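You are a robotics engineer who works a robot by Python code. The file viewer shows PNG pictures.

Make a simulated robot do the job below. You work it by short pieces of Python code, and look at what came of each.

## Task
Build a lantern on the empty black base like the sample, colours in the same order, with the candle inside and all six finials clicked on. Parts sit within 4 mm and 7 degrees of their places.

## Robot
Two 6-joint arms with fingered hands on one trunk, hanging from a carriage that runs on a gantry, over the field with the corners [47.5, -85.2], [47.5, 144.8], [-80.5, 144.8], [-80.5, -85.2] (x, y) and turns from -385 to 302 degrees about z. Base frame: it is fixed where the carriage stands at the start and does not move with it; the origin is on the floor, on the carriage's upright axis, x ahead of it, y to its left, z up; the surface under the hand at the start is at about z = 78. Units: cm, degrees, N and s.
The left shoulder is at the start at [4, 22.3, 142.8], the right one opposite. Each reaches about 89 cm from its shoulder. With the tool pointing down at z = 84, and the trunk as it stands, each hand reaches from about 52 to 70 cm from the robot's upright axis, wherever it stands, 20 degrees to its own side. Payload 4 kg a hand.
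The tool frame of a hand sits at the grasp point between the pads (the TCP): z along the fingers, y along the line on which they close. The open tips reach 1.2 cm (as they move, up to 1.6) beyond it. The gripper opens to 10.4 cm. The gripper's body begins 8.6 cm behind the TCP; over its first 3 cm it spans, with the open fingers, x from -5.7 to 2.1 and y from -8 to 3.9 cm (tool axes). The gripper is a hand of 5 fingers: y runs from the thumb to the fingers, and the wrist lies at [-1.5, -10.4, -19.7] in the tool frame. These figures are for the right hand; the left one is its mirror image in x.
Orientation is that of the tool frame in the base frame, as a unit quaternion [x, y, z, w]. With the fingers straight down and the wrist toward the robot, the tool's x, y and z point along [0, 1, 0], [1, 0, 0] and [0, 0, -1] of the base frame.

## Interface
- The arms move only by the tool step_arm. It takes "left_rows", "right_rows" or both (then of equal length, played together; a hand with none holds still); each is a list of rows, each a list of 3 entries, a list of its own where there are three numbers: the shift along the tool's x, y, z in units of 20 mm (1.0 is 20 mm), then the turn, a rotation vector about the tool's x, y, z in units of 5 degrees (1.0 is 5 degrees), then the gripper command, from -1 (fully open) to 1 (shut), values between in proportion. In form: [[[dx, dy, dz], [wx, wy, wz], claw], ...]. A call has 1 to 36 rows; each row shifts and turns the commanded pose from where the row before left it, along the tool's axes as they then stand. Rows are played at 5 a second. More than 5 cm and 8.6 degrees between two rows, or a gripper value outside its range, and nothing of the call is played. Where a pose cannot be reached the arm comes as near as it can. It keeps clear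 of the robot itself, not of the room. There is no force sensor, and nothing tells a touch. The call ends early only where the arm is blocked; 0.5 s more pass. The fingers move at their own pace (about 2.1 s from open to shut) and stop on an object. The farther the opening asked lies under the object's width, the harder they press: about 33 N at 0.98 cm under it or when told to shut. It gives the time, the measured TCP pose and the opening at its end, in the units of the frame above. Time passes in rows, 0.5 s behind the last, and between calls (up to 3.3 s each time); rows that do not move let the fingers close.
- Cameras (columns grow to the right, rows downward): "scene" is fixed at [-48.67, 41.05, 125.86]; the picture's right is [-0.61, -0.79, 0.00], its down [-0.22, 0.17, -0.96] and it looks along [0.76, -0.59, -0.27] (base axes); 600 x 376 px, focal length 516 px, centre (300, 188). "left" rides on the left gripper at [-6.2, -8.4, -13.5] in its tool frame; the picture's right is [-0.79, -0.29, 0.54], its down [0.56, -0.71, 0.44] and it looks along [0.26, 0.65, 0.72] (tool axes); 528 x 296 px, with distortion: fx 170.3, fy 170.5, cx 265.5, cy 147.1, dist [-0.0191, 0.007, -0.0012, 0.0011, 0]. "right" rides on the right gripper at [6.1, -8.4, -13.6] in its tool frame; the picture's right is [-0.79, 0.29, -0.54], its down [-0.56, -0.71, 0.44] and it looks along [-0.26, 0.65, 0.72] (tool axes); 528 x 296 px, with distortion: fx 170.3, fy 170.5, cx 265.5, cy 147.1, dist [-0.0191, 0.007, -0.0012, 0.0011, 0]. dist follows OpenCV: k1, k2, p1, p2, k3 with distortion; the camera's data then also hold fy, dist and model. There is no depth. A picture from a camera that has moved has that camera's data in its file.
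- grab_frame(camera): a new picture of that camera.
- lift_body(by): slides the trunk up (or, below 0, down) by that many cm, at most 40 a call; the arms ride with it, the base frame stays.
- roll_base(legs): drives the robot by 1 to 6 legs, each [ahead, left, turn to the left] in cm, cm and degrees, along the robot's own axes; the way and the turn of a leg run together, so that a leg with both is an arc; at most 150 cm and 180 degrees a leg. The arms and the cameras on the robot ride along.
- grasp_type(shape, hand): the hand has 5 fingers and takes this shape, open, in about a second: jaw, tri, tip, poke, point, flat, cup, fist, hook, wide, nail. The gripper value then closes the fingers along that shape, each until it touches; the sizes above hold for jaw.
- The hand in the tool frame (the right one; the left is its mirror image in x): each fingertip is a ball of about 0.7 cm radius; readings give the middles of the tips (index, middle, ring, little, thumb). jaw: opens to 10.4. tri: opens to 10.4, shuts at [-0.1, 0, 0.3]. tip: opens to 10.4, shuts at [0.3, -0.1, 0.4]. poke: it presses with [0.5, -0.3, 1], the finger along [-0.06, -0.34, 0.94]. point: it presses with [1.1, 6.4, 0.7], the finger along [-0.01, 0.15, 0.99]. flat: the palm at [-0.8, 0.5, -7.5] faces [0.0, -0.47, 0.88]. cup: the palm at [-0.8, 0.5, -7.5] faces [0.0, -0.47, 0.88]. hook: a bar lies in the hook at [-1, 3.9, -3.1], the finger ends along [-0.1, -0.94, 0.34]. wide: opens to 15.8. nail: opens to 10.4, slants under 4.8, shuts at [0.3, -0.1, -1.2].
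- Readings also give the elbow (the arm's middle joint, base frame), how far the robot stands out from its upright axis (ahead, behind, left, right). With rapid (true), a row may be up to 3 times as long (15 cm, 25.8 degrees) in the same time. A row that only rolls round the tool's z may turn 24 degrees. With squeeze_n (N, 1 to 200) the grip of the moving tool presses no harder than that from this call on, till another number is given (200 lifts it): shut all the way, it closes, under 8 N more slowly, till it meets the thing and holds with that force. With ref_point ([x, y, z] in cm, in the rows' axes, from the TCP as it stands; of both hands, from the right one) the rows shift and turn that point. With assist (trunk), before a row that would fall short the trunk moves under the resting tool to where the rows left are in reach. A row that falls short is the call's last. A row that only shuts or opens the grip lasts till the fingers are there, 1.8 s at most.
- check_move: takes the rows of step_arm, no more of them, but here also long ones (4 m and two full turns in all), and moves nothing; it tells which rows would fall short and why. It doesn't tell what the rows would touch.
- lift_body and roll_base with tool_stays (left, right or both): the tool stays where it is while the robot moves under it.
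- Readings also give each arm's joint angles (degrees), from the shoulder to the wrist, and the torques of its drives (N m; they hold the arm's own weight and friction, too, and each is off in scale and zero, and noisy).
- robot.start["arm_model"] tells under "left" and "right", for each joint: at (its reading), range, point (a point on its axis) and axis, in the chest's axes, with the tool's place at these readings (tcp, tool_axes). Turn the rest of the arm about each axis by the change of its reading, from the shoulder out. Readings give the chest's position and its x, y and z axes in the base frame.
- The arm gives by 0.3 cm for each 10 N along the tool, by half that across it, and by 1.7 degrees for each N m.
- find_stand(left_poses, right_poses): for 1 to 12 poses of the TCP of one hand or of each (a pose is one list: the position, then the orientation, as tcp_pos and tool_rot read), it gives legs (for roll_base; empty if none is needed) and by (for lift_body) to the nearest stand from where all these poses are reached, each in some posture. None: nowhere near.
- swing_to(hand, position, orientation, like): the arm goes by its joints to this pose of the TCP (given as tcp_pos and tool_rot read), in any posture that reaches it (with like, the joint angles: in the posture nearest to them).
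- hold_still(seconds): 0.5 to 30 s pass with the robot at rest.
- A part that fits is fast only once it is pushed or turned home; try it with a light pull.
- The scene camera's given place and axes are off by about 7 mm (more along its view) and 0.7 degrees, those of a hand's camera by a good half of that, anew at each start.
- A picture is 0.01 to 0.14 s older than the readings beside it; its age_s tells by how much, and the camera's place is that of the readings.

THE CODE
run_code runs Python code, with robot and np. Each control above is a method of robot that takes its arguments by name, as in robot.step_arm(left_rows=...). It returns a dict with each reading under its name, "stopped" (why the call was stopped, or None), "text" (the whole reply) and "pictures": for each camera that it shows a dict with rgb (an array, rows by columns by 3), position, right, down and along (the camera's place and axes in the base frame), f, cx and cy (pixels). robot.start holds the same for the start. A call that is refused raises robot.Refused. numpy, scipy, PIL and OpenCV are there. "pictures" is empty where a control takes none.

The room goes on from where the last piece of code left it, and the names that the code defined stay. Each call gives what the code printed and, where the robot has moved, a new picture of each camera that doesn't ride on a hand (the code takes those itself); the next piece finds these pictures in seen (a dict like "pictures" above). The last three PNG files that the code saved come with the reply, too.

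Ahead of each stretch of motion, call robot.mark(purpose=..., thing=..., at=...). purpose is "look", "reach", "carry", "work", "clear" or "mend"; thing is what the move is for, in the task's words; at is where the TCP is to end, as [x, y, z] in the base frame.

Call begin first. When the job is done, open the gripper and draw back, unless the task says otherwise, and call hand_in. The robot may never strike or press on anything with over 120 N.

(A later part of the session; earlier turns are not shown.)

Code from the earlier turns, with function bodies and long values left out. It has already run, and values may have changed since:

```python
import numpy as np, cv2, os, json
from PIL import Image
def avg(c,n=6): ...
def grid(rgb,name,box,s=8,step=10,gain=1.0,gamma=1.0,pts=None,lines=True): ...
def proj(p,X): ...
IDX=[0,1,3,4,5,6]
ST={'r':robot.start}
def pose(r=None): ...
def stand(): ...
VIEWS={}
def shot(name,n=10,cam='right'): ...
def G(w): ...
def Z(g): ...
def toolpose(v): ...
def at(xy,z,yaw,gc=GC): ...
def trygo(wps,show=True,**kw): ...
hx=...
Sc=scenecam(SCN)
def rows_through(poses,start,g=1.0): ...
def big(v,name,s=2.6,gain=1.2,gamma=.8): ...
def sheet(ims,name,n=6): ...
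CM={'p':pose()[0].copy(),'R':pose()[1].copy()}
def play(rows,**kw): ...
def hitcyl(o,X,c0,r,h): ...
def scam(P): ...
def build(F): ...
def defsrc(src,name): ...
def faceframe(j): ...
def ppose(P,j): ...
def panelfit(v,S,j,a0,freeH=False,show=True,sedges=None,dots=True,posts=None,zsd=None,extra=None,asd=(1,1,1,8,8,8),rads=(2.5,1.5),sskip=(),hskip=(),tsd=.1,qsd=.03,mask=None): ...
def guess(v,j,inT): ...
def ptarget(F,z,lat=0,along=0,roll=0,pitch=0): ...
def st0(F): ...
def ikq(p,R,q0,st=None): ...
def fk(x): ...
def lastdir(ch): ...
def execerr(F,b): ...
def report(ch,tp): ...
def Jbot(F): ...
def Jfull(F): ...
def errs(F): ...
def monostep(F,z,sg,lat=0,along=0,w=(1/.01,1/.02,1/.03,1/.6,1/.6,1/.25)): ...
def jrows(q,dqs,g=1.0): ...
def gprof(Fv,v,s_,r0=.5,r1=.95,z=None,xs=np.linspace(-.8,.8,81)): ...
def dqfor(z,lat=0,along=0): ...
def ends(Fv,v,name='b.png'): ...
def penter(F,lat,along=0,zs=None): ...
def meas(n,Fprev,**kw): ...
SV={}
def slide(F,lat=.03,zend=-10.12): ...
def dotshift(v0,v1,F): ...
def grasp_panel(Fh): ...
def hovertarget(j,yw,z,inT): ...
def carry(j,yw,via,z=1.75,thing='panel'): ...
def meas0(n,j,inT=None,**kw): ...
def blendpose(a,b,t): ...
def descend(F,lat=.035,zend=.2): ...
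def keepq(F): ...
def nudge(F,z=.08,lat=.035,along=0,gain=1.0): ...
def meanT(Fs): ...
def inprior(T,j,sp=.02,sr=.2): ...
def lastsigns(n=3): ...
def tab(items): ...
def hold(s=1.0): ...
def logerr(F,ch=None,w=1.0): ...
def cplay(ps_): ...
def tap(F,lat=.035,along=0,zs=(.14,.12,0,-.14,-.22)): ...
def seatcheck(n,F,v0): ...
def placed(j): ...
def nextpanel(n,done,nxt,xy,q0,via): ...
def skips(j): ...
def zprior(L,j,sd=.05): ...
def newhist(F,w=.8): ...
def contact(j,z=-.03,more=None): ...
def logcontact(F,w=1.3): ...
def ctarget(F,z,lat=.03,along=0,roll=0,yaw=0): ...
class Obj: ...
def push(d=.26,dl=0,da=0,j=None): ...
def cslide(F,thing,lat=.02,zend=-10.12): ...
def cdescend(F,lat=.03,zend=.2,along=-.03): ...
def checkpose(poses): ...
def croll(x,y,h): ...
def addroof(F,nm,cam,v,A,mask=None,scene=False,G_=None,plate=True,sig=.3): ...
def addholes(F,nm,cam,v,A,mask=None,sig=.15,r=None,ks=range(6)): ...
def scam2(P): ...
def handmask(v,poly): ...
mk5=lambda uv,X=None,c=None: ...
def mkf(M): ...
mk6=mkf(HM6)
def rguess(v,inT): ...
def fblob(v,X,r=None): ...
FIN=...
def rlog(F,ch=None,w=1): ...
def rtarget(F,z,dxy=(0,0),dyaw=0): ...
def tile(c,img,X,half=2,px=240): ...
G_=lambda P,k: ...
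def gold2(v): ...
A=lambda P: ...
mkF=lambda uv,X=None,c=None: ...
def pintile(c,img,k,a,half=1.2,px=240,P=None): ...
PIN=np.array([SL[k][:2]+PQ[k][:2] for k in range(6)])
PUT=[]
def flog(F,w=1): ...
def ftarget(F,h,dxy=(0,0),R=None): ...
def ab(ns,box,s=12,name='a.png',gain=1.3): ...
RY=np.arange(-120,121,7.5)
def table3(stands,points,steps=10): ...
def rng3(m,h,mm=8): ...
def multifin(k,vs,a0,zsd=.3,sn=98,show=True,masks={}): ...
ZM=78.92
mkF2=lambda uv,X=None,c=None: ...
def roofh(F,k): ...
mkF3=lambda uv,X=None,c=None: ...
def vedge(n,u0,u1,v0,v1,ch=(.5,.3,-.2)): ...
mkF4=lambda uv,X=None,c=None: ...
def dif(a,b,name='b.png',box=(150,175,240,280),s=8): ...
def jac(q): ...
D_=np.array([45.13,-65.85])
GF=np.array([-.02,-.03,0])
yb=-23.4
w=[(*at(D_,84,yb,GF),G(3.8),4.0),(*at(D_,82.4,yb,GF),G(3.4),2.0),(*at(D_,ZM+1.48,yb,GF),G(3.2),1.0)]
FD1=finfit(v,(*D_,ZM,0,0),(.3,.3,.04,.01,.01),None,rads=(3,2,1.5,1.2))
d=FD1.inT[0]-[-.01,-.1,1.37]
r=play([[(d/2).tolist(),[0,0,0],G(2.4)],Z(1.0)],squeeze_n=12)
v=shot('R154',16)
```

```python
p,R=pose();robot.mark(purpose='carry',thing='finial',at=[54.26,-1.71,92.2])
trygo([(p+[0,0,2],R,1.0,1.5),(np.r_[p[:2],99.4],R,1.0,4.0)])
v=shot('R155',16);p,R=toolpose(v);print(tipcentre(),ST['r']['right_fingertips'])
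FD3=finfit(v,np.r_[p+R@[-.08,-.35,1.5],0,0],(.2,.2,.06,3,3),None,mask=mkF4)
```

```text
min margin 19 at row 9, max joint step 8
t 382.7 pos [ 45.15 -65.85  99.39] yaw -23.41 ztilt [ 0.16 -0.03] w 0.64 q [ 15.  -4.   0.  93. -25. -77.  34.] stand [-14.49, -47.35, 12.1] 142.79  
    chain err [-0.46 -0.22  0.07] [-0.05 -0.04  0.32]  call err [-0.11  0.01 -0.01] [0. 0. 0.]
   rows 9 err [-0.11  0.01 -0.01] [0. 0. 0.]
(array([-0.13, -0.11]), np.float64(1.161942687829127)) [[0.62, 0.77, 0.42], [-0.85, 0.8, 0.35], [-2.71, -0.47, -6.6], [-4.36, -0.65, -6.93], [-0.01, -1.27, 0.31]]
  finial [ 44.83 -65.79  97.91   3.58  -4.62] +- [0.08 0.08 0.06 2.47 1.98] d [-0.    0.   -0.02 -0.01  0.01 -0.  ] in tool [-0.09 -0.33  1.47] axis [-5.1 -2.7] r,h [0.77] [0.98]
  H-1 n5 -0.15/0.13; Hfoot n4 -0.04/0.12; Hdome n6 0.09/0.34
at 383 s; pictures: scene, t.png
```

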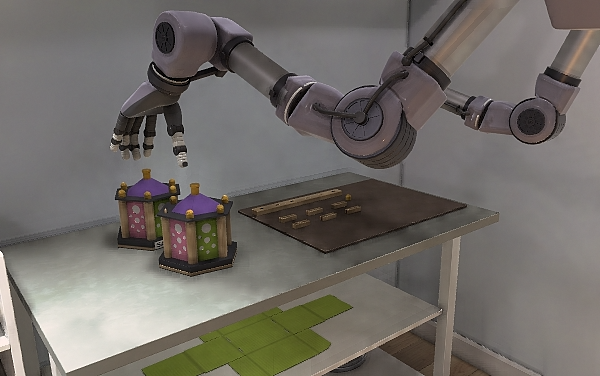

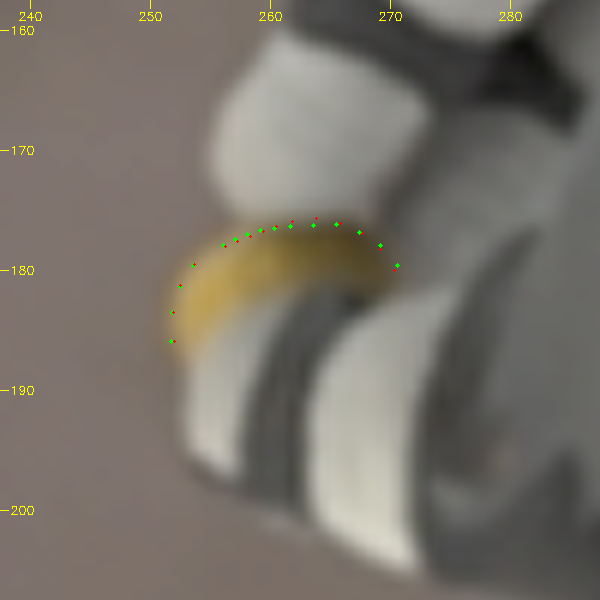

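```python
robot.mark(purpose='carry',thing='finial',at=[54.26,-1.71,92.2])
croll(-8.4,0.2,27.7);print(tipcentre(),ST['r']['right_fingertips'])
IND=np.array([-.12,-.28,1.56])
N0=hoverfit(156,1,IND,insd=(.1,.1,.15),roofsd=.05,mkH=mkF4,smask=lambda uv:uv[:,1]>proj(Sc,pose()[0]-[0,0,1.15])[1])
```

```text
t 385.8 pos [54.19 -1.83 99.35] yaw -8.19 ztilt [ 0.16 -0.01] w 0.64 q [ 15.  -4.   0.  93. -25. -77.  34.] stand [-8.68, -0.0, 27.5] 142.91  
    chain err after roll [ 0.07 -0.16  0.03]
(array([-0.13, -0.11]), np.float64(1.161942687829127)) [[0.62, 0.77, 0.42], [-0.85, 0.8, 0.35], [-2.71, -0.47, -6.6], [-4.36, -0.65, -6.93], [-0.01, -1.27, 0.31]]
  finial [53.88 -1.99 97.72  3.59 -1.93] +- [0.07 0.06 0.07 2.2  2.22] d [-0.06 -0.01  0.   -0.06  0.03 -0.03] in tool [-0.18 -0.25  1.59] axis [-3.9 -1.3] r,h [0.77] [0.99]
  H-1 n5 -0.09/0.06; Hfoot n3 -0.04/0.14; Hdome n5 0.02/0.28; Sfoot n3 -0.20/0.24; Hrp0 n7 -0.10/0.26; Hrc0 n3 -0.00/0.04; Hrp1 n7 0.22/0.65; Hrc1 n8 -0.02/0.10; Hrp2 n10 0.13/0.39; Hrc2 n7 -0.12/0.11; Hrp3 n8 0.14/0.04; Hrc3 n8 -0.09/0.08; Hrp4 n3 0.11/0.07; Hrc4 n2 -0.11/0.02
  ERR xy, height over roof [-0.38 -0.28  7.  ] roof [ 0.02  0.01 -0.03  0.02 -0.01  0.02] tips (array([-0.13, -0.11]), np.float64(1.161942687829127)) torques [10.31, 0.35, 0.5, 8.9, -0.93, 0.99, 0.04]
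at 386 s; pictures: scene, t.png
```

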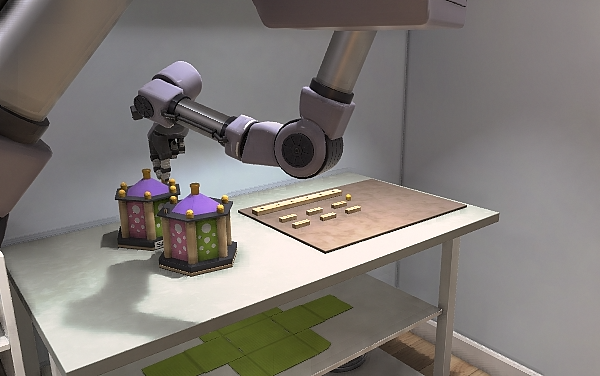

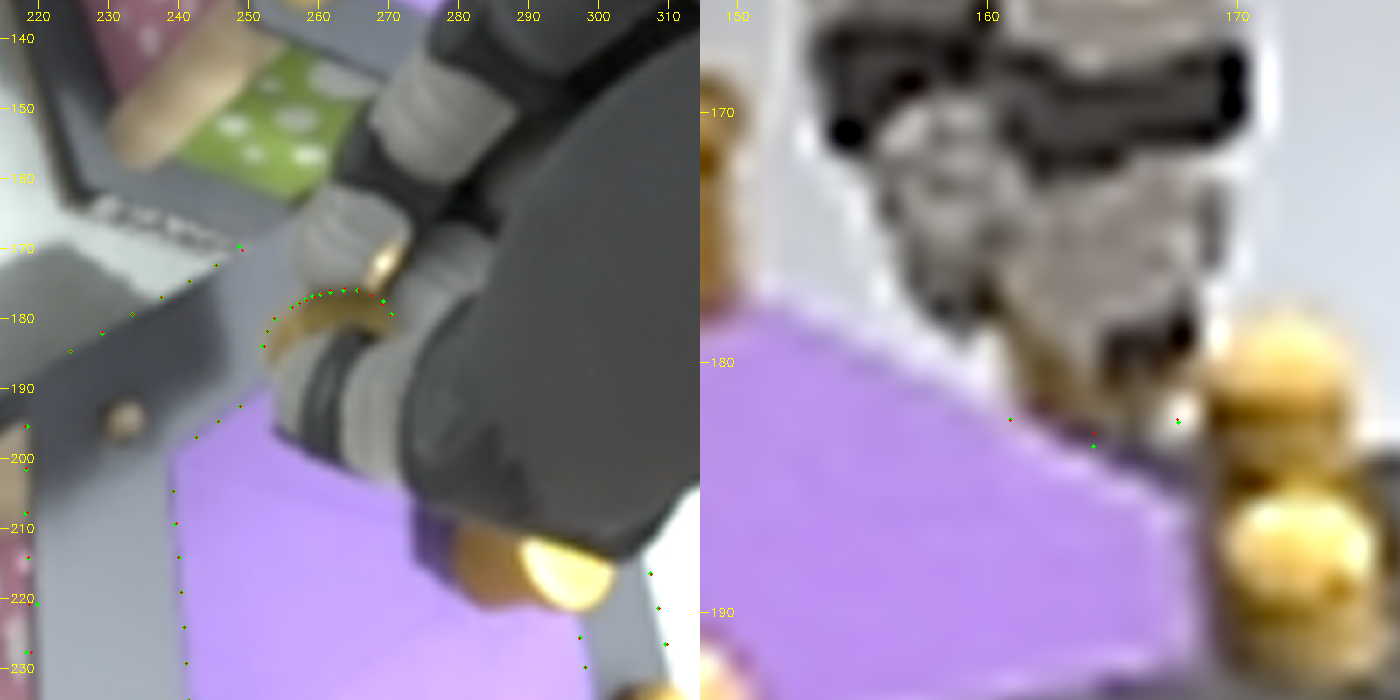

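```python
pins(N0,(1,),name='a.png');ROOF=np.array([53.34,-8.69,90.71,0,0,21.43])
FH=[];flog(N0)
cplay([ftarget(N0,h) for h in (6.5,5.3,3.9,2.7,1.9,1.52,1.42)])
N1=hoverfit(157,1,N0.inT[0],insd=(.07,.07,.1),roofsd=.025,mkH=mkF4,smask=lambda uv:uv[:,1]>proj(Sc,pose()[0]-[0,0,1.15])[1]);flog(N1,2)
```

```text
pin - hole [(1, [-0.14, 0.07])]
  finial - chain [ 0.03 -0.17 -0.  ]
t 388.2 pos [54.56 -1.7  93.69] yaw -8.11 ztilt [ 0.16 -0.01] w 0.62 q [ 13.  -3.   0.  84. -26. -68.  39.] stand [-8.68, 0.05, 27.5] 142.91  
    chain err [ 0.06 -0.31 -0.03] [-0.06 -0.05  0.22]  call err [-0.01 -0.14 -0.07] [-0.   -0.    0.08]
  finial [54.28 -1.79 92.12  4.42 -2.53] +- [0.05 0.05 0.07 2.21 2.18] d [-0.06  0.    0.   -0.03  0.03  0.02] in tool [-0.15 -0.24  1.6 ] axis [-4.8 -1.8] r,h [0.78] [0.99]
  H-1 n5 -0.13/0.09; Hfoot n3 -0.12/0.15; Hdome n6 0.17/0.44; Sfoot n3 -0.08/0.18; Hrp0 n2 -0.26/0.02; Hrp1 n9 0.06/0.13; Hrc1 n7 -0.05/0.14; Hrp2 n4 0.49/0.34; Hrc2 n7 -0.13/0.14; Hrp3 n7 0.15/0.17; Hrc3 n7 -0.12/0.06
  ERR xy, height over roof [ 0.02 -0.08  1.41] roof [ 0.01 -0.   -0.    0.01 -0.01 -0.07] tips (array([-0.13, -0.11]), np.float64(1.161942687829127)) torques [10.21, 0.56, 0.51, 9.72, -0.93, 0.89, 0.0]
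  finial - chain [ 0.03 -0.28  0.  ]
at 388 s; pictures: scene, a.png, t.png
```

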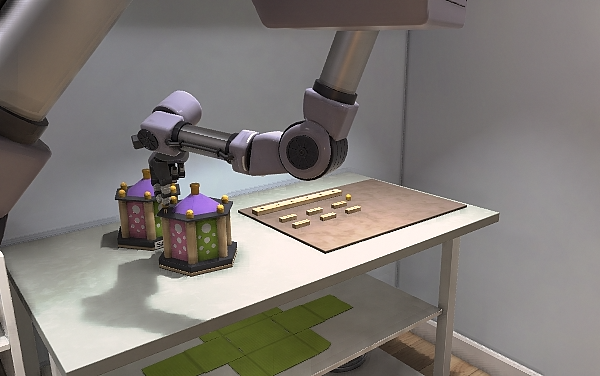

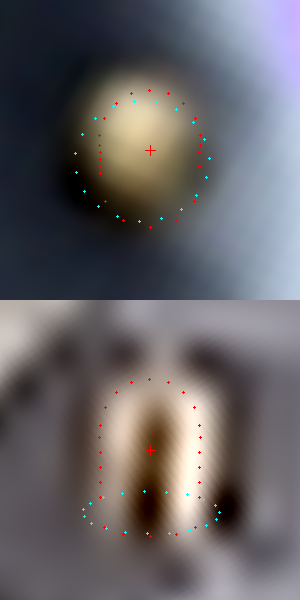

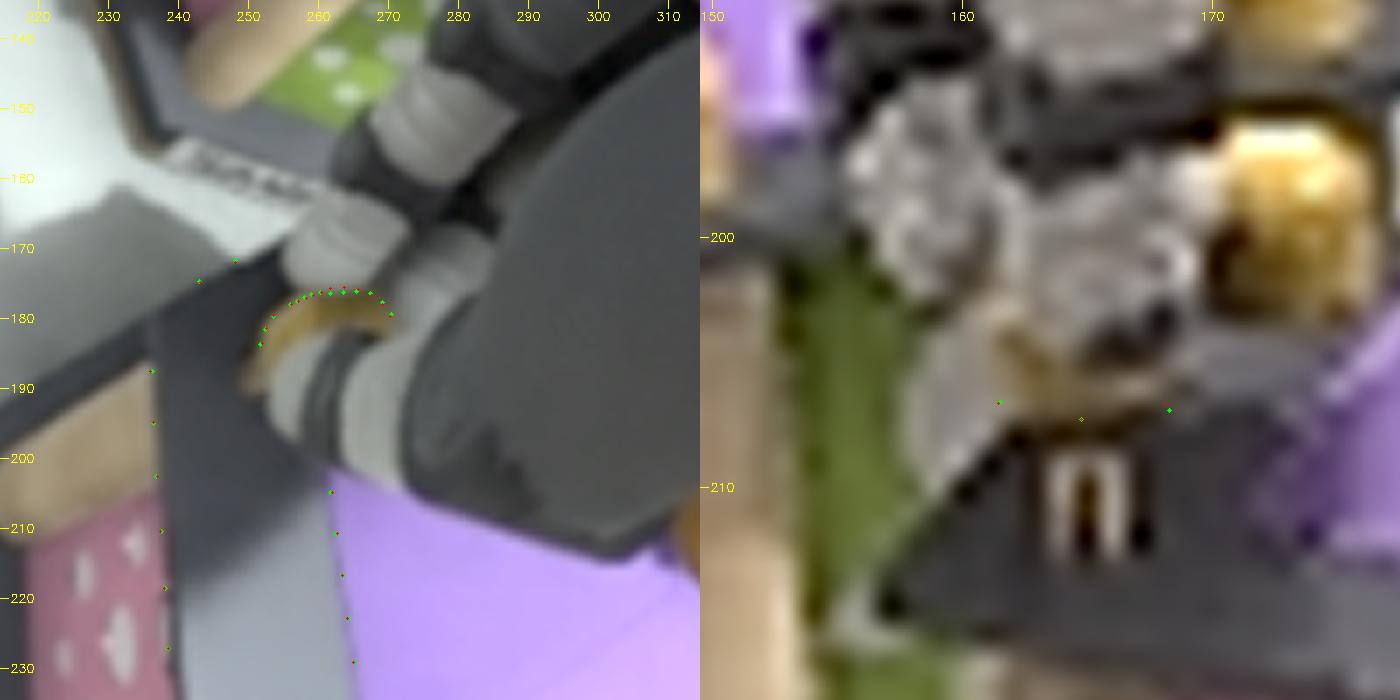

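```python
cplay([ftarget(N1,h,(0,.03)) for h in (1.2,.95,.72,.6)])
N2=hoverfit(158,1,N1.inT[0],insd=(.07,.07,.1),roofsd=.05,mkH=mkF4,smask=lambda uv:uv[:,1]>proj(Sc,pose()[0]-[0,0,1.15])[1]);flog(N2,2)
```

```text
t 389.3 pos [54.55 -1.73 92.94] yaw -8.19 ztilt [ 0.16 -0.01] w 0.77 q [ 13.  -3.   0.  83. -26. -66.  40.] stand [-8.68, 0.05, 27.5] 142.91  
    chain err [ 0.07 -0.41  0.03] [-0.06 -0.05  0.15]  call err [ 0.01 -0.1   0.06] [ 0.    0.   -0.08]
  finial [54.22 -1.77 91.31  6.78 -4.78] +- [0.06 0.05 0.07 2.3  2.14] d [ 0.    0.02 -0.01 -0.    0.02  0.04] in tool [-0.18 -0.27  1.61] axis [-7.3 -3.7] r,h [0.78] [0.99]
  H-1 n5 -0.01/0.29; Hfoot n4 -0.13/0.08; Hdome n6 0.10/0.41; S1 n1 -0.65/0.00; Sfoot n3 -0.03/0.10; Hrp1 n9 -0.01/0.13; Hrc1 n6 -0.03/0.13; Hrp2 n4 0.43/0.48; Hrc2 n7 -0.07/0.08; Hrp3 n7 0.12/0.12; Hrc3 n7 -0.12/0.06
  ERR xy, height over roof [-0.04 -0.06  0.6 ] roof [-0.02 -0.04 -0.   -0.   -0.01 -0.06] tips (array([-0.24, -0.22]), np.float64(1.1548018610953408)) torques [9.99, 0.88, 0.38, 9.17, -1.05, 1.02, 0.08]
  finial - chain [ 0.03 -0.31  0.01]
at 389 s; pictures: scene, t.png
```

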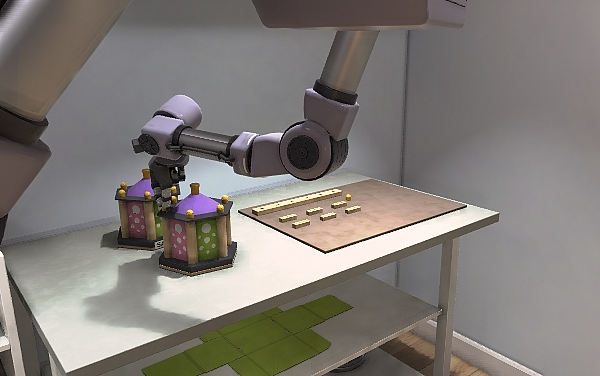

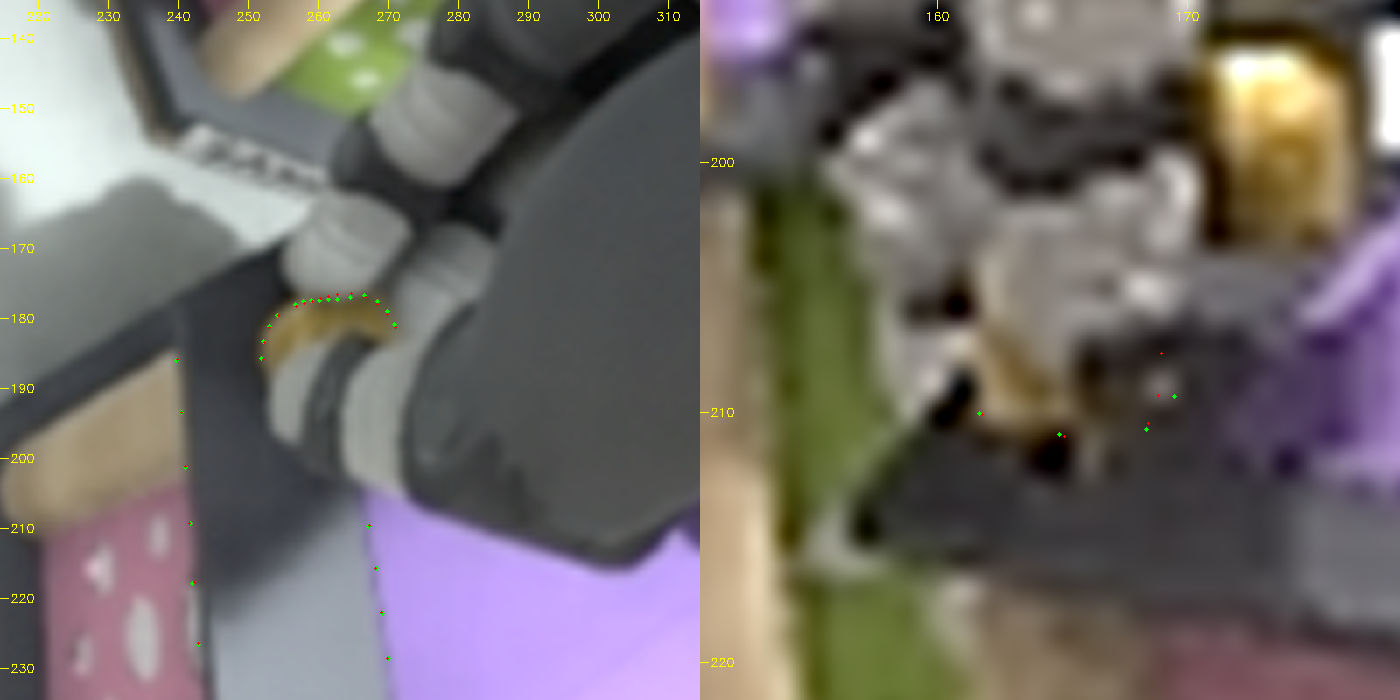

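```python
press(N2,give=(.42,.12),depth=.55,dxy=(.02,.06));sk1=('Sp1','Sp2','Sp0','Sc0')
Rx=state(159,N2,sk1)
grid(VIEWS['R159']['rgb'],'b.png',(210,140,310,240),7,gain=1.8,gamma=.75,lines=False);ab([158,159],(150,190,185,225),s=18)
```

```text
t 390.7 pos [54.55 -1.52 92.2 ] yaw -8.11 ztilt [ 0.4  -0.11] w 0.77 q [ 13.  -3.   0.  82. -27. -65.  40.] stand [-8.68, 0.05, 27.5] 142.92  
    chain err [ 0.25 -0.22  0.43] [-0.16 -0.29  0.22]  call err [0.18 0.2  0.4 ] [-0.1  -0.24  0.07]
[[0.6, 0.53, 0.25], [-0.96, 0.68, 0.22], [-2.71, -0.47, -6.6], [-4.36, -0.65, -6.93], [-0.12, -1.37, 0.35]] [7.0, 0.04, 0.61, 6.55, -0.42, -0.19, -0.07]
  roof [53.27 -8.59 90.78  0.23 -0.43 21.93] in tool [-7.21 -0.24  1.46] axis [-0.29 -0.01]
  hole [54.25 -1.67 90.81] finial [54.25 -1.62 90.62]
at 391 s; pictures: scene, b.png, a.png
```

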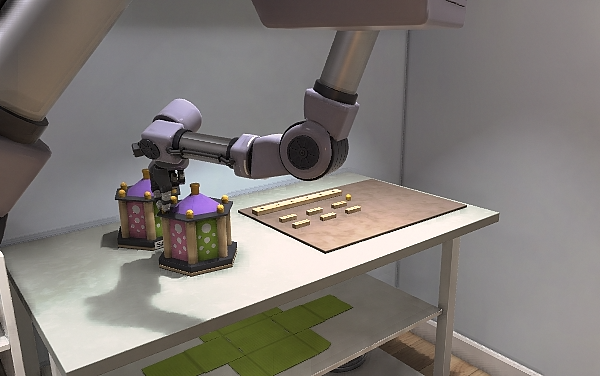

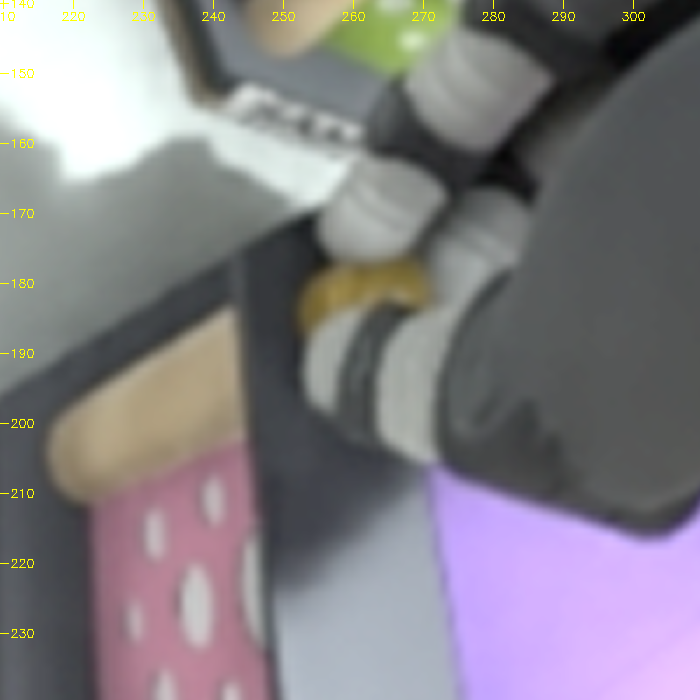

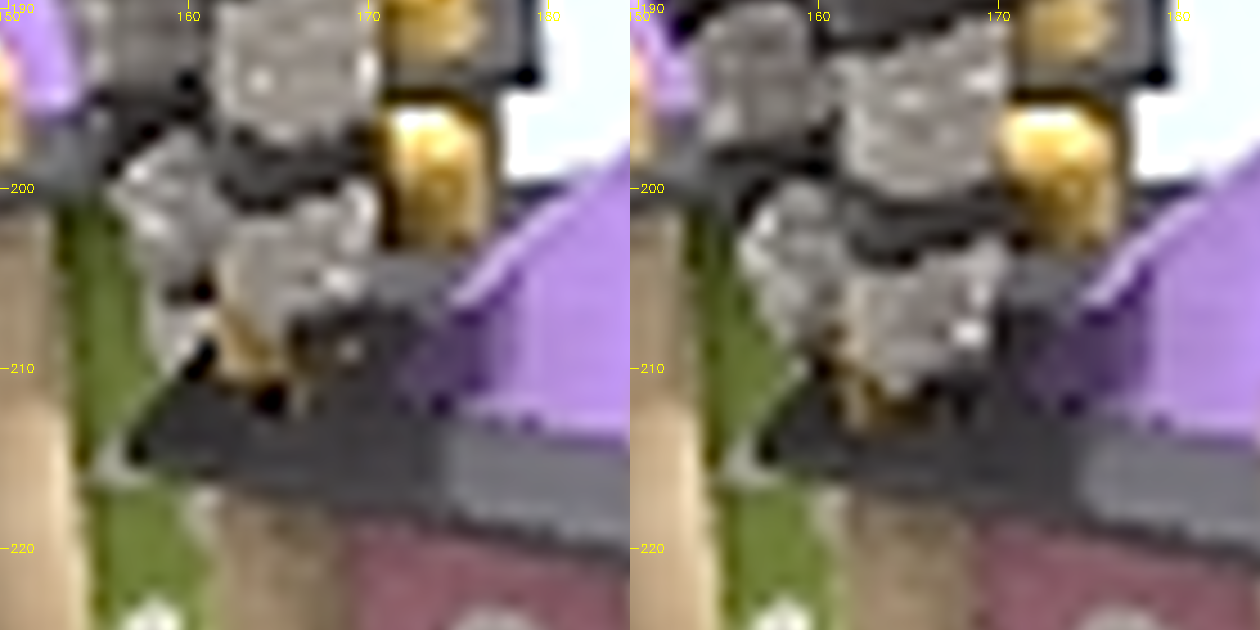

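```python
robot.mark(purpose='work',thing='finial',at=list(map(float,ftarget(N2,.4)[0])))
gv=np.array([.4,.2])
cplay([ftarget(N2,h,np.array([.02,.04])+gv*min(h,0)) for h in (-.72,-.75,-.75,-.4,0,.32,.4)]);print(ST['r']['right_fingertips'],ST['r']['right_joint torques'])
Rx=state(160,N2,sk1);print([float(rW(Rx.v['a'],hx(6.984,k)[None])[0][2].round(2)) for k in range(6)])
dif(160,158)
ims=[]
for n in (159,160):
    grid(VIEWS['R%d'%n]['rgb'],'a.png',(190,140,310,280),6,gain=1.8,gamma=.75,lines=False);ims.append(np.array(Image.open('a.png')))
sheet(ims,'a.png',2)
```

```text
t 392.4 pos [54.4  -1.64 92.66] yaw -8.19 ztilt [0.09 0.08] w 0.62 q [ 13.  -3.   0.  82. -26. -66.  40.] stand [-8.68, 0.05, 27.5] 142.9  
    chain err [-0.14 -0.38 -0.06] [0.02 0.02 0.15]  call err [-0.38 -0.17 -0.49] [ 0.18  0.31 -0.07]
[[0.6, 0.53, 0.25], [-1.05, 0.74, 0.29], [-2.71, -0.47, -6.6], [-4.36, -0.65, -6.93], [0.02, -1.37, 0.29]] [11.53, -0.91, 0.56, 10.6, -1.09, 1.4, 0.11]
  roof [53.28 -8.71 90.88  1.22 -0.58 21.5 ] in tool [-7.27 -0.15  1.83] axis [-1.28 -0.39]
  hole [54.31 -1.81 91.04] finial [54.18 -1.68 91.1 ]
[91.0, 91.04, 90.92, 90.76, 90.73, 90.85]
at 392 s; pictures: scene, b.png, a.png
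```

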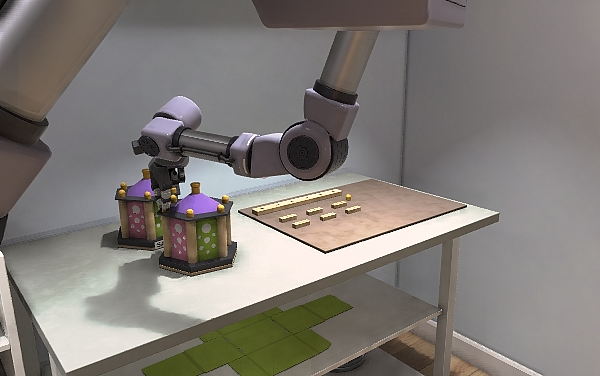

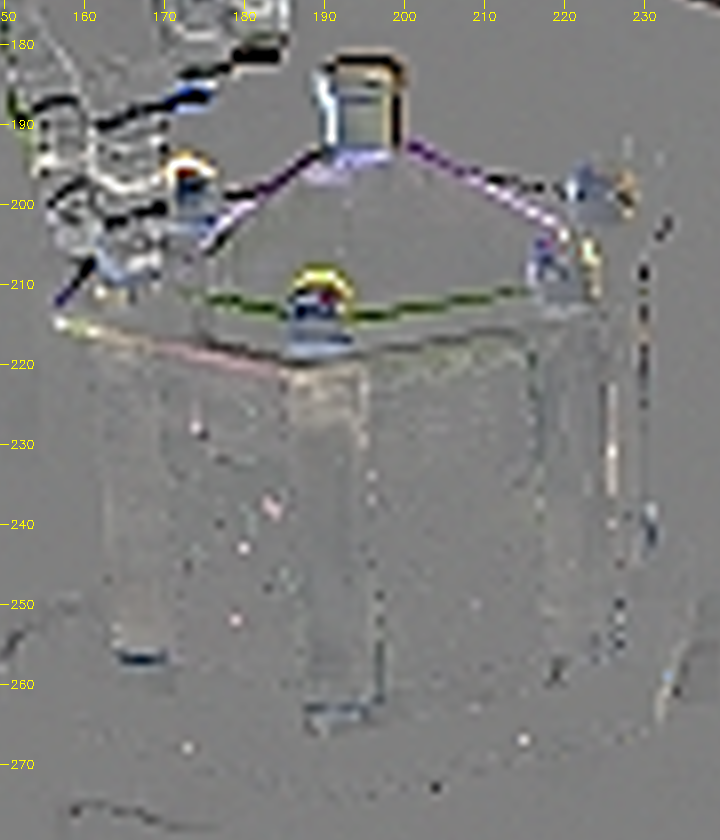

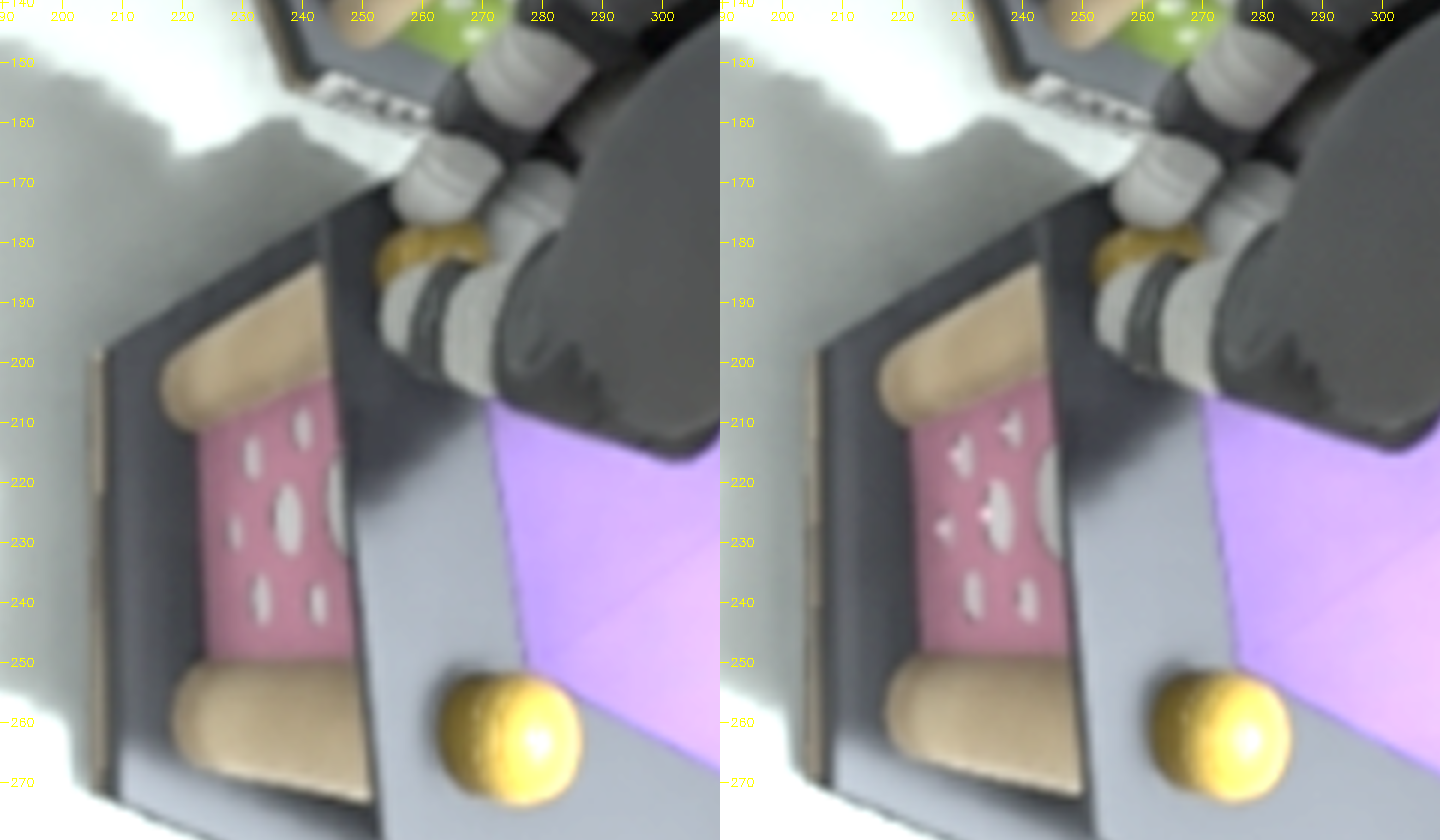

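```python
robot.mark(purpose='work',thing='finial',at=list(map(float,ftarget(N2,0)[0])))
c0=(CM['p'].copy(),CM['R'].copy())
play(rows_through([ftarget(N2,h,(.03+.4*min(h,0),.02)) for h in (.2,0,-.1,-.12)],c0)+[Z(G(2.8))]);PUT.append(1)
v=shot('R161',16);SV[161]=avg('scene',12)
Ry=rooffit(v,ROOF,(.3,.3,.15,.6,.6,2),mk6,holes=(),rads=(2,1.5,1.2),S=SV[161],skip=sk1,show=False)
Q1=finfit(v,(*PIN[1],90.74,0,0),(.2,.2,.04,1,1),None,rads=(3,2,1.5))
s=stand()
for nm,P in (('j5',(*PIN[5],92.2)),('j5hi',(*PIN[5],99)),('j0',(*PIN[0],92.2))):
    m,q=table3([s],[P]);print(nm,[(int(RY[i]+s[2]),int(m[0,0,i]),q[0,0,i,IDX].round(0).astype(int).tolist()) for i in range(len(RY)) if RY[i]+27.5 in (-92.5,20,35,50,65,80)])
```

```text
t 394.8 pos [54.52 -1.62 92.25] yaw -8.19 ztilt [0.09 0.08] w 2.86 q [ 13.  -3.   0.  81. -26. -65.  40.] stand [-8.68, 0.05, 27.5] 142.91  
    chain err [ 0.02 -0.34  0.05] [0.02 0.02 0.15]  call err [0.16 0.04 0.11] [0. 0. 0.]
  roof [53.42 -8.64 90.71  0.02 -0.01 21.49] in tool [-7.19 -0.2   1.52] axis [0.02 0.04]
  finial [54.36 -1.68 90.74  0.99 -1.14] +- [0.08 0.08 0.04 0.9  0.9 ] d [-0.01 -0.   -0.01 -0.01  0.02 -0.  ] in tool [-0.12 -0.22  1.46] axis [-1.1 -0.9] r,h [0.77] [0.98]
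  H-1 n5 -0.05/0.05; H1 n5 0.12/0.25; Hfoot n8 0.13/0.40; Hdome n12 -0.05/0.16
j5 [(-92, 16, [39, 5, 38, -29, -95, 118]), (20, 36, [10, 21, 84, 17, -58, 6]), (35, 40, [11, 25, 83, 31, -59, -12]), (50, 43, [14, 28, 80, 45, -62, -31]), (65, 45, [19, 29, 73, 55, -69, -50]), (80, 38, [25, 29, 64, 60, -77, -68])]
j5hi [(-92, 8, [38, 6, 53, -30, -107, 111]), (20, 40, [10, 24, 95, 19, -69, 10]), (35, 44, [11, 29, 94, 33, -68, -6]), (50, 45, [14, 32, 90, 46, -70, -23]), (65, 40, [18, 34, 85, 57, -75, -41]), (80, 31, [24, 33, 77, 62, -83, -58])]
j0 [(-92, -17, [57, 0, 5, -32, -83, 130]), (20, 27, [17, 11, 78, 7, -59, 6]), (35, 31, [18, 15, 78, 22, -60, -12]), (50, 34, [20, 18, 75, 35, -64, -30]), (65, 36, [25, 20, 69, 45, -69, -48]), (80, 36, [31, 21, 60, 51, -76, -66])]
at 395 s; pictures: scene, t.png
```

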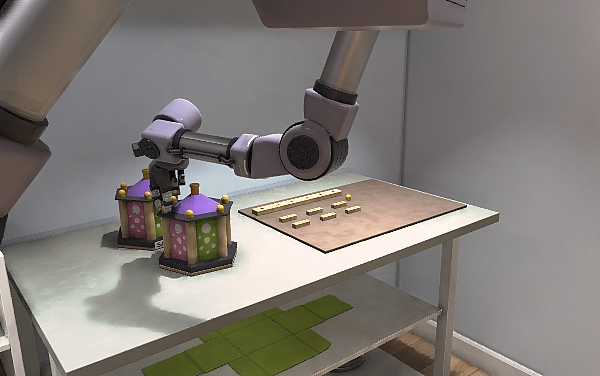

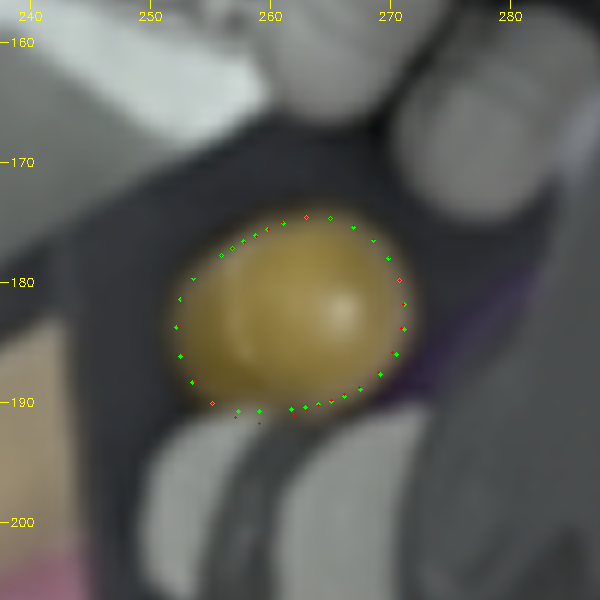

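```python
import inspect
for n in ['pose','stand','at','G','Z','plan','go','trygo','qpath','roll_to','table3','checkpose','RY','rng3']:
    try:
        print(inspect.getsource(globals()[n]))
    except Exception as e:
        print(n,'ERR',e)
print(pose(),stand(),ST['r']['right_joints'] if 'right_joints' in ST['r'] else ST['r'].keys())
```

```text
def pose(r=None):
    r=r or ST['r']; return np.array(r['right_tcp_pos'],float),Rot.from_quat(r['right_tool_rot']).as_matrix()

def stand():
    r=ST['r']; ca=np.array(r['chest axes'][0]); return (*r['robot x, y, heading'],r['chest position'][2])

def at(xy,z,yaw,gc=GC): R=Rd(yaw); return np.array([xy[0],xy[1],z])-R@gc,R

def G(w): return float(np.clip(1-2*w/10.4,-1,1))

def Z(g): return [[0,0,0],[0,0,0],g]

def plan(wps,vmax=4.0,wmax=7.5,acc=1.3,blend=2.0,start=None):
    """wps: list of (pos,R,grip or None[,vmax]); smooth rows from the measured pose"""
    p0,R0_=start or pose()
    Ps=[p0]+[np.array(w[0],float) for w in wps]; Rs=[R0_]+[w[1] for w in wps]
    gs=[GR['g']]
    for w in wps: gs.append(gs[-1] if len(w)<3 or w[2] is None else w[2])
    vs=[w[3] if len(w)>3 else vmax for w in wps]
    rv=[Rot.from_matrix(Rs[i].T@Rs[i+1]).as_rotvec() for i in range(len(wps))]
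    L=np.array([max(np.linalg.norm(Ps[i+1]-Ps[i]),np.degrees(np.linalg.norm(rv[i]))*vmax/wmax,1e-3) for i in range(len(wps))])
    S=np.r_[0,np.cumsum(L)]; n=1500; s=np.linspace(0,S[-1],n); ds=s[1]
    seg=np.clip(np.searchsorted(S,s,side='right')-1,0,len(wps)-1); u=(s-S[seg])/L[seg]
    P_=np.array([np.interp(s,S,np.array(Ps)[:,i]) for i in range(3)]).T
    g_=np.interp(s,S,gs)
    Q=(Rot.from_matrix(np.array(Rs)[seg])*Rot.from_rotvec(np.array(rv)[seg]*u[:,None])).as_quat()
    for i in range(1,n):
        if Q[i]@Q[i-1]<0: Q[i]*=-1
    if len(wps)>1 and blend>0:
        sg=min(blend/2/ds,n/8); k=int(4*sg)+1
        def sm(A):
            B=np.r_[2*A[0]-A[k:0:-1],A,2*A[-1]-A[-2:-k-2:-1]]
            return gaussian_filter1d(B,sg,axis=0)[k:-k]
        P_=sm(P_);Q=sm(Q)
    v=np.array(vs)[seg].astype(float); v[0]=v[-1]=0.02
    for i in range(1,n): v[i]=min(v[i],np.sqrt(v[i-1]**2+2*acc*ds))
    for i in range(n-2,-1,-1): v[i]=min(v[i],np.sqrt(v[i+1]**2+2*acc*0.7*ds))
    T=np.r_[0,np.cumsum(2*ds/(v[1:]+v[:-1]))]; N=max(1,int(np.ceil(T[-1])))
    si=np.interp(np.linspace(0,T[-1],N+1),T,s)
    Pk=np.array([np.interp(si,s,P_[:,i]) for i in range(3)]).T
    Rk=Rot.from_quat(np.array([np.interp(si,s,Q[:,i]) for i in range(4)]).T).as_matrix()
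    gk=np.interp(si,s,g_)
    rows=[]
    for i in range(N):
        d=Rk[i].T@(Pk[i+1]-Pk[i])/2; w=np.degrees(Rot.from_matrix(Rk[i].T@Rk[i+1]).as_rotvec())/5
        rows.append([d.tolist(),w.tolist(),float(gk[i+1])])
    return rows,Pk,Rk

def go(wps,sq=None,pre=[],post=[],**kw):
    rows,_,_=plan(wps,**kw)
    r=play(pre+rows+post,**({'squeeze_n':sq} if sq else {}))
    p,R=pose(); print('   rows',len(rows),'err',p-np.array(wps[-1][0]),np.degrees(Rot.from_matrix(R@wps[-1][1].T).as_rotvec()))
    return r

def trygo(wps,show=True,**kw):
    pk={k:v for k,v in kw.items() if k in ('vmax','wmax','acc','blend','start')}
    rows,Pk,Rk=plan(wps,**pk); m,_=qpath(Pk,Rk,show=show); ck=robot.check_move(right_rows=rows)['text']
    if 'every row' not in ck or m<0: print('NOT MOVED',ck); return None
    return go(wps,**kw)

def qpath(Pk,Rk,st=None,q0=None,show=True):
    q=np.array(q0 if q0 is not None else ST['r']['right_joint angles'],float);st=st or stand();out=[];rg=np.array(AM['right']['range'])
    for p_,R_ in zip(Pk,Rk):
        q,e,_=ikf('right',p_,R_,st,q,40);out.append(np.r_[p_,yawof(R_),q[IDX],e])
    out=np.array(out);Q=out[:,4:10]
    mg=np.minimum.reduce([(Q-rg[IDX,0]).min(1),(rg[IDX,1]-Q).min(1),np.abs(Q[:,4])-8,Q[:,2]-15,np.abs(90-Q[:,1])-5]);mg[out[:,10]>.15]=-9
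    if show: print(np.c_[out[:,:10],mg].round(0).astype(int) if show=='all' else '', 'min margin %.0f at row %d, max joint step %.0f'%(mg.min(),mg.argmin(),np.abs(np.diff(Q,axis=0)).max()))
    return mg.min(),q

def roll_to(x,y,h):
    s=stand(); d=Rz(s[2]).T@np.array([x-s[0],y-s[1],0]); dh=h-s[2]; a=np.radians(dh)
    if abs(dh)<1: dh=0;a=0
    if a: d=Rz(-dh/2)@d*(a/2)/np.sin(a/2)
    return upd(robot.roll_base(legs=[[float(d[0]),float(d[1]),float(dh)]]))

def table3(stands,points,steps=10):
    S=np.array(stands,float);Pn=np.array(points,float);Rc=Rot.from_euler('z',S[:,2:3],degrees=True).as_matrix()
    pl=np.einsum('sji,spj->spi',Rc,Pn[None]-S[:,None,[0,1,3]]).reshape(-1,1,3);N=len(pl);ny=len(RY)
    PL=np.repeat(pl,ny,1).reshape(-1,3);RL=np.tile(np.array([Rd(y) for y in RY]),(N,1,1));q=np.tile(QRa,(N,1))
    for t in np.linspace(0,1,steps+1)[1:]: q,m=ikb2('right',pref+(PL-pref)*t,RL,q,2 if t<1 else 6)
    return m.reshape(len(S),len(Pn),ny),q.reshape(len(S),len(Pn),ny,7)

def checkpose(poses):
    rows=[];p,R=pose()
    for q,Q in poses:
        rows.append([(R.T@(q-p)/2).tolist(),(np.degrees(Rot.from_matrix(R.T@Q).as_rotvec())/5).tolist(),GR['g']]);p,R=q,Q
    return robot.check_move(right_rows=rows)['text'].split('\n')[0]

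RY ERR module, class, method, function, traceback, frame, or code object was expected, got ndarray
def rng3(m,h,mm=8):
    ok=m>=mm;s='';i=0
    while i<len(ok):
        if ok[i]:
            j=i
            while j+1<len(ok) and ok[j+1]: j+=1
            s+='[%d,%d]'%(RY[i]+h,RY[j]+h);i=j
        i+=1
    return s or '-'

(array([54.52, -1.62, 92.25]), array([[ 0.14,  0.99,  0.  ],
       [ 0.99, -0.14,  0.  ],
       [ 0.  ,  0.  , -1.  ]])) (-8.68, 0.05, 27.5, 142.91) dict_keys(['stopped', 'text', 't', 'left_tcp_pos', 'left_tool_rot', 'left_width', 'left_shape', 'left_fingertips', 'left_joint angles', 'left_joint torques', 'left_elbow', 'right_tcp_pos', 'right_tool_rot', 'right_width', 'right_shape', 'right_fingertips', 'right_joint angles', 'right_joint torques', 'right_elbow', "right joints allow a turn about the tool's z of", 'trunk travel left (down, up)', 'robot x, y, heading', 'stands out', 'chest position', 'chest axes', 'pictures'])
at 395 s; pictures: none, as the robot has not moved
```

```python
S=avg('scene',10)
Image.fromarray(np.clip(S['rgb'],0,255).astype(np.uint8)).resize((1800,1128),Image.LANCZOS).save('a.png')
print(proj(Sc,np.array(FIN['F'])+[0,0,.9]))
uv=proj(Sc,np.array(FIN['F'])+[0,0,.9]).round().astype(int)
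grid(np.clip(S['rgb'],0,255).astype(np.uint8),'b.png',(uv[0]-50,uv[1]-40,uv[0]+50,uv[1]+30),12,lines=False)
# earlier hand views that see F
for k,v in VIEWS.items():
    try:
        X=np.array(FIN['F'])+[0,0,.9];d=(X-v['position'])@v['along']
        if d>3:
            u=proj(v,X)
            if 20<u[0]<508 and 15<u[1]<281: print(k,round(float(np.linalg.norm(X-v['position'])),1),u.round(0),end=' | ')
    except Exception as e: pass
```

```text
[348.02 196.45]
R0 53.8 [308. 160.] | R1 42.9 [115.  85.] | R2 26.7 [153. 104.] | R3 22.9 [168.  71.] | R4 40.3 [220. 139.] | R16 70.9 [366. 150.] | R17 70.7 [375. 155.] | R18 70.3 [381. 159.] | R19 70.0 [384. 158.] | R20 38.4 [305. 211.] | R21 35.9 [318. 209.] | R26 30.0 [242. 240.] | R27 26.4 [256. 241.] | R32 32.5 [267. 205.] | R33 29.5 [280. 202.] | R38 34.7 [247. 146.] | R39 32.1 [258. 136.] | R46 44.4 [343. 221.] | R47 42.3 [357. 219.] | R59 42.1 [342. 251.] | R60 40.3 [359. 252.] | R62 71.5 [380. 272.] | R63 72.0 [378. 271.] | R64 71.8 [378. 274.] | R65 71.8 [378. 274.] | R66 71.7 [380. 273.] | R67 67.7 [419. 274.] | R68 38.0 [312. 200.] | R76 35.3 [309. 231.] | R77 71.1 [294. 121.] | R78 70.2 [297. 118.] | R79 70.2 [296. 119.] | R80 70.1 [296. 118.] | R81 66.1 [316. 103.] | R82 30.3 [269. 205.] | R90 32.9 [278. 178.] | R91 76.9 [368. 237.] | R92 75.9 [376. 251.] | R93 75.5 [381. 258.] | R94 75.5 [381. 257.] | R95 74.8 [388. 256.] | R96 74.7 [389. 256.] | R97 72.0 [416. 252.] | R98 73.2 [389. 254.] | R99 38.7 [123. 105.] | R100 28.2 [113.  37.] | R101 28.2 [113.  37.] | R102 39.1 [122. 113.] | R103 74.6 [392. 262.] | R104 72.3 [391. 260.] | R105 72.1 [392. 261.] | R106 71.7 [393. 261.] | R107 71.7 [393. 261.] | R117 47.4 [334.  83.] | R118 47.4 [334.  82.] | R119 67.0 [364. 192.] | R120 66.0 [372. 190.] | R121 65.8 [375.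 190.] | R122 65.8 [374. 190.] | R123 65.8 [375. 190.] | R124 34.7 [242.  30.] | R125 34.9 [242.  29.] | R126 72.4 [323. 108.] | R127 71.4 [329. 105.] | R128 71.1 [331. 105.] | R129 71.2 [330. 104.] | R130 71.4 [330. 104.] | R131 71.7 [329. 104.] | R132 71.3 [330. 103.] | R133 71.4 [330. 103.] | R134 71.6 [329. 104.] | R135 71.3 [329. 103.] | R136 71.2 [330. 102.] | R137 65.5 [382. 207.] | R138 65.8 [380. 207.] | R139 65.3 [383. 208.] | R140 65.6 [381. 207.] | R141 65.4 [383. 206.] | R145 75.2 [332. 113.] | R146 74.5 [337. 109.] | R147 74.2 [338. 108.] | R148 74.0 [339. 108.] | R149 74.1 [337. 108.] | R150 73.8 [339. 107.] | R151 79.9 [391. 246.] | R152 41.2 [214. 131.] | R153 28.2 [255.  67.] | R154 28.3 [254.  68.] | R155 41.2 [213. 131.] | R156 79.6 [391. 245.] | R157 77.6 [410. 247.] | R158 77.4 [413. 246.] | R159 77.3 [415. 246.] | R160 77.4 [414. 245.] | R161 77.1 [416. 247.] |
at 395 s; pictures: a.png, b.png
```

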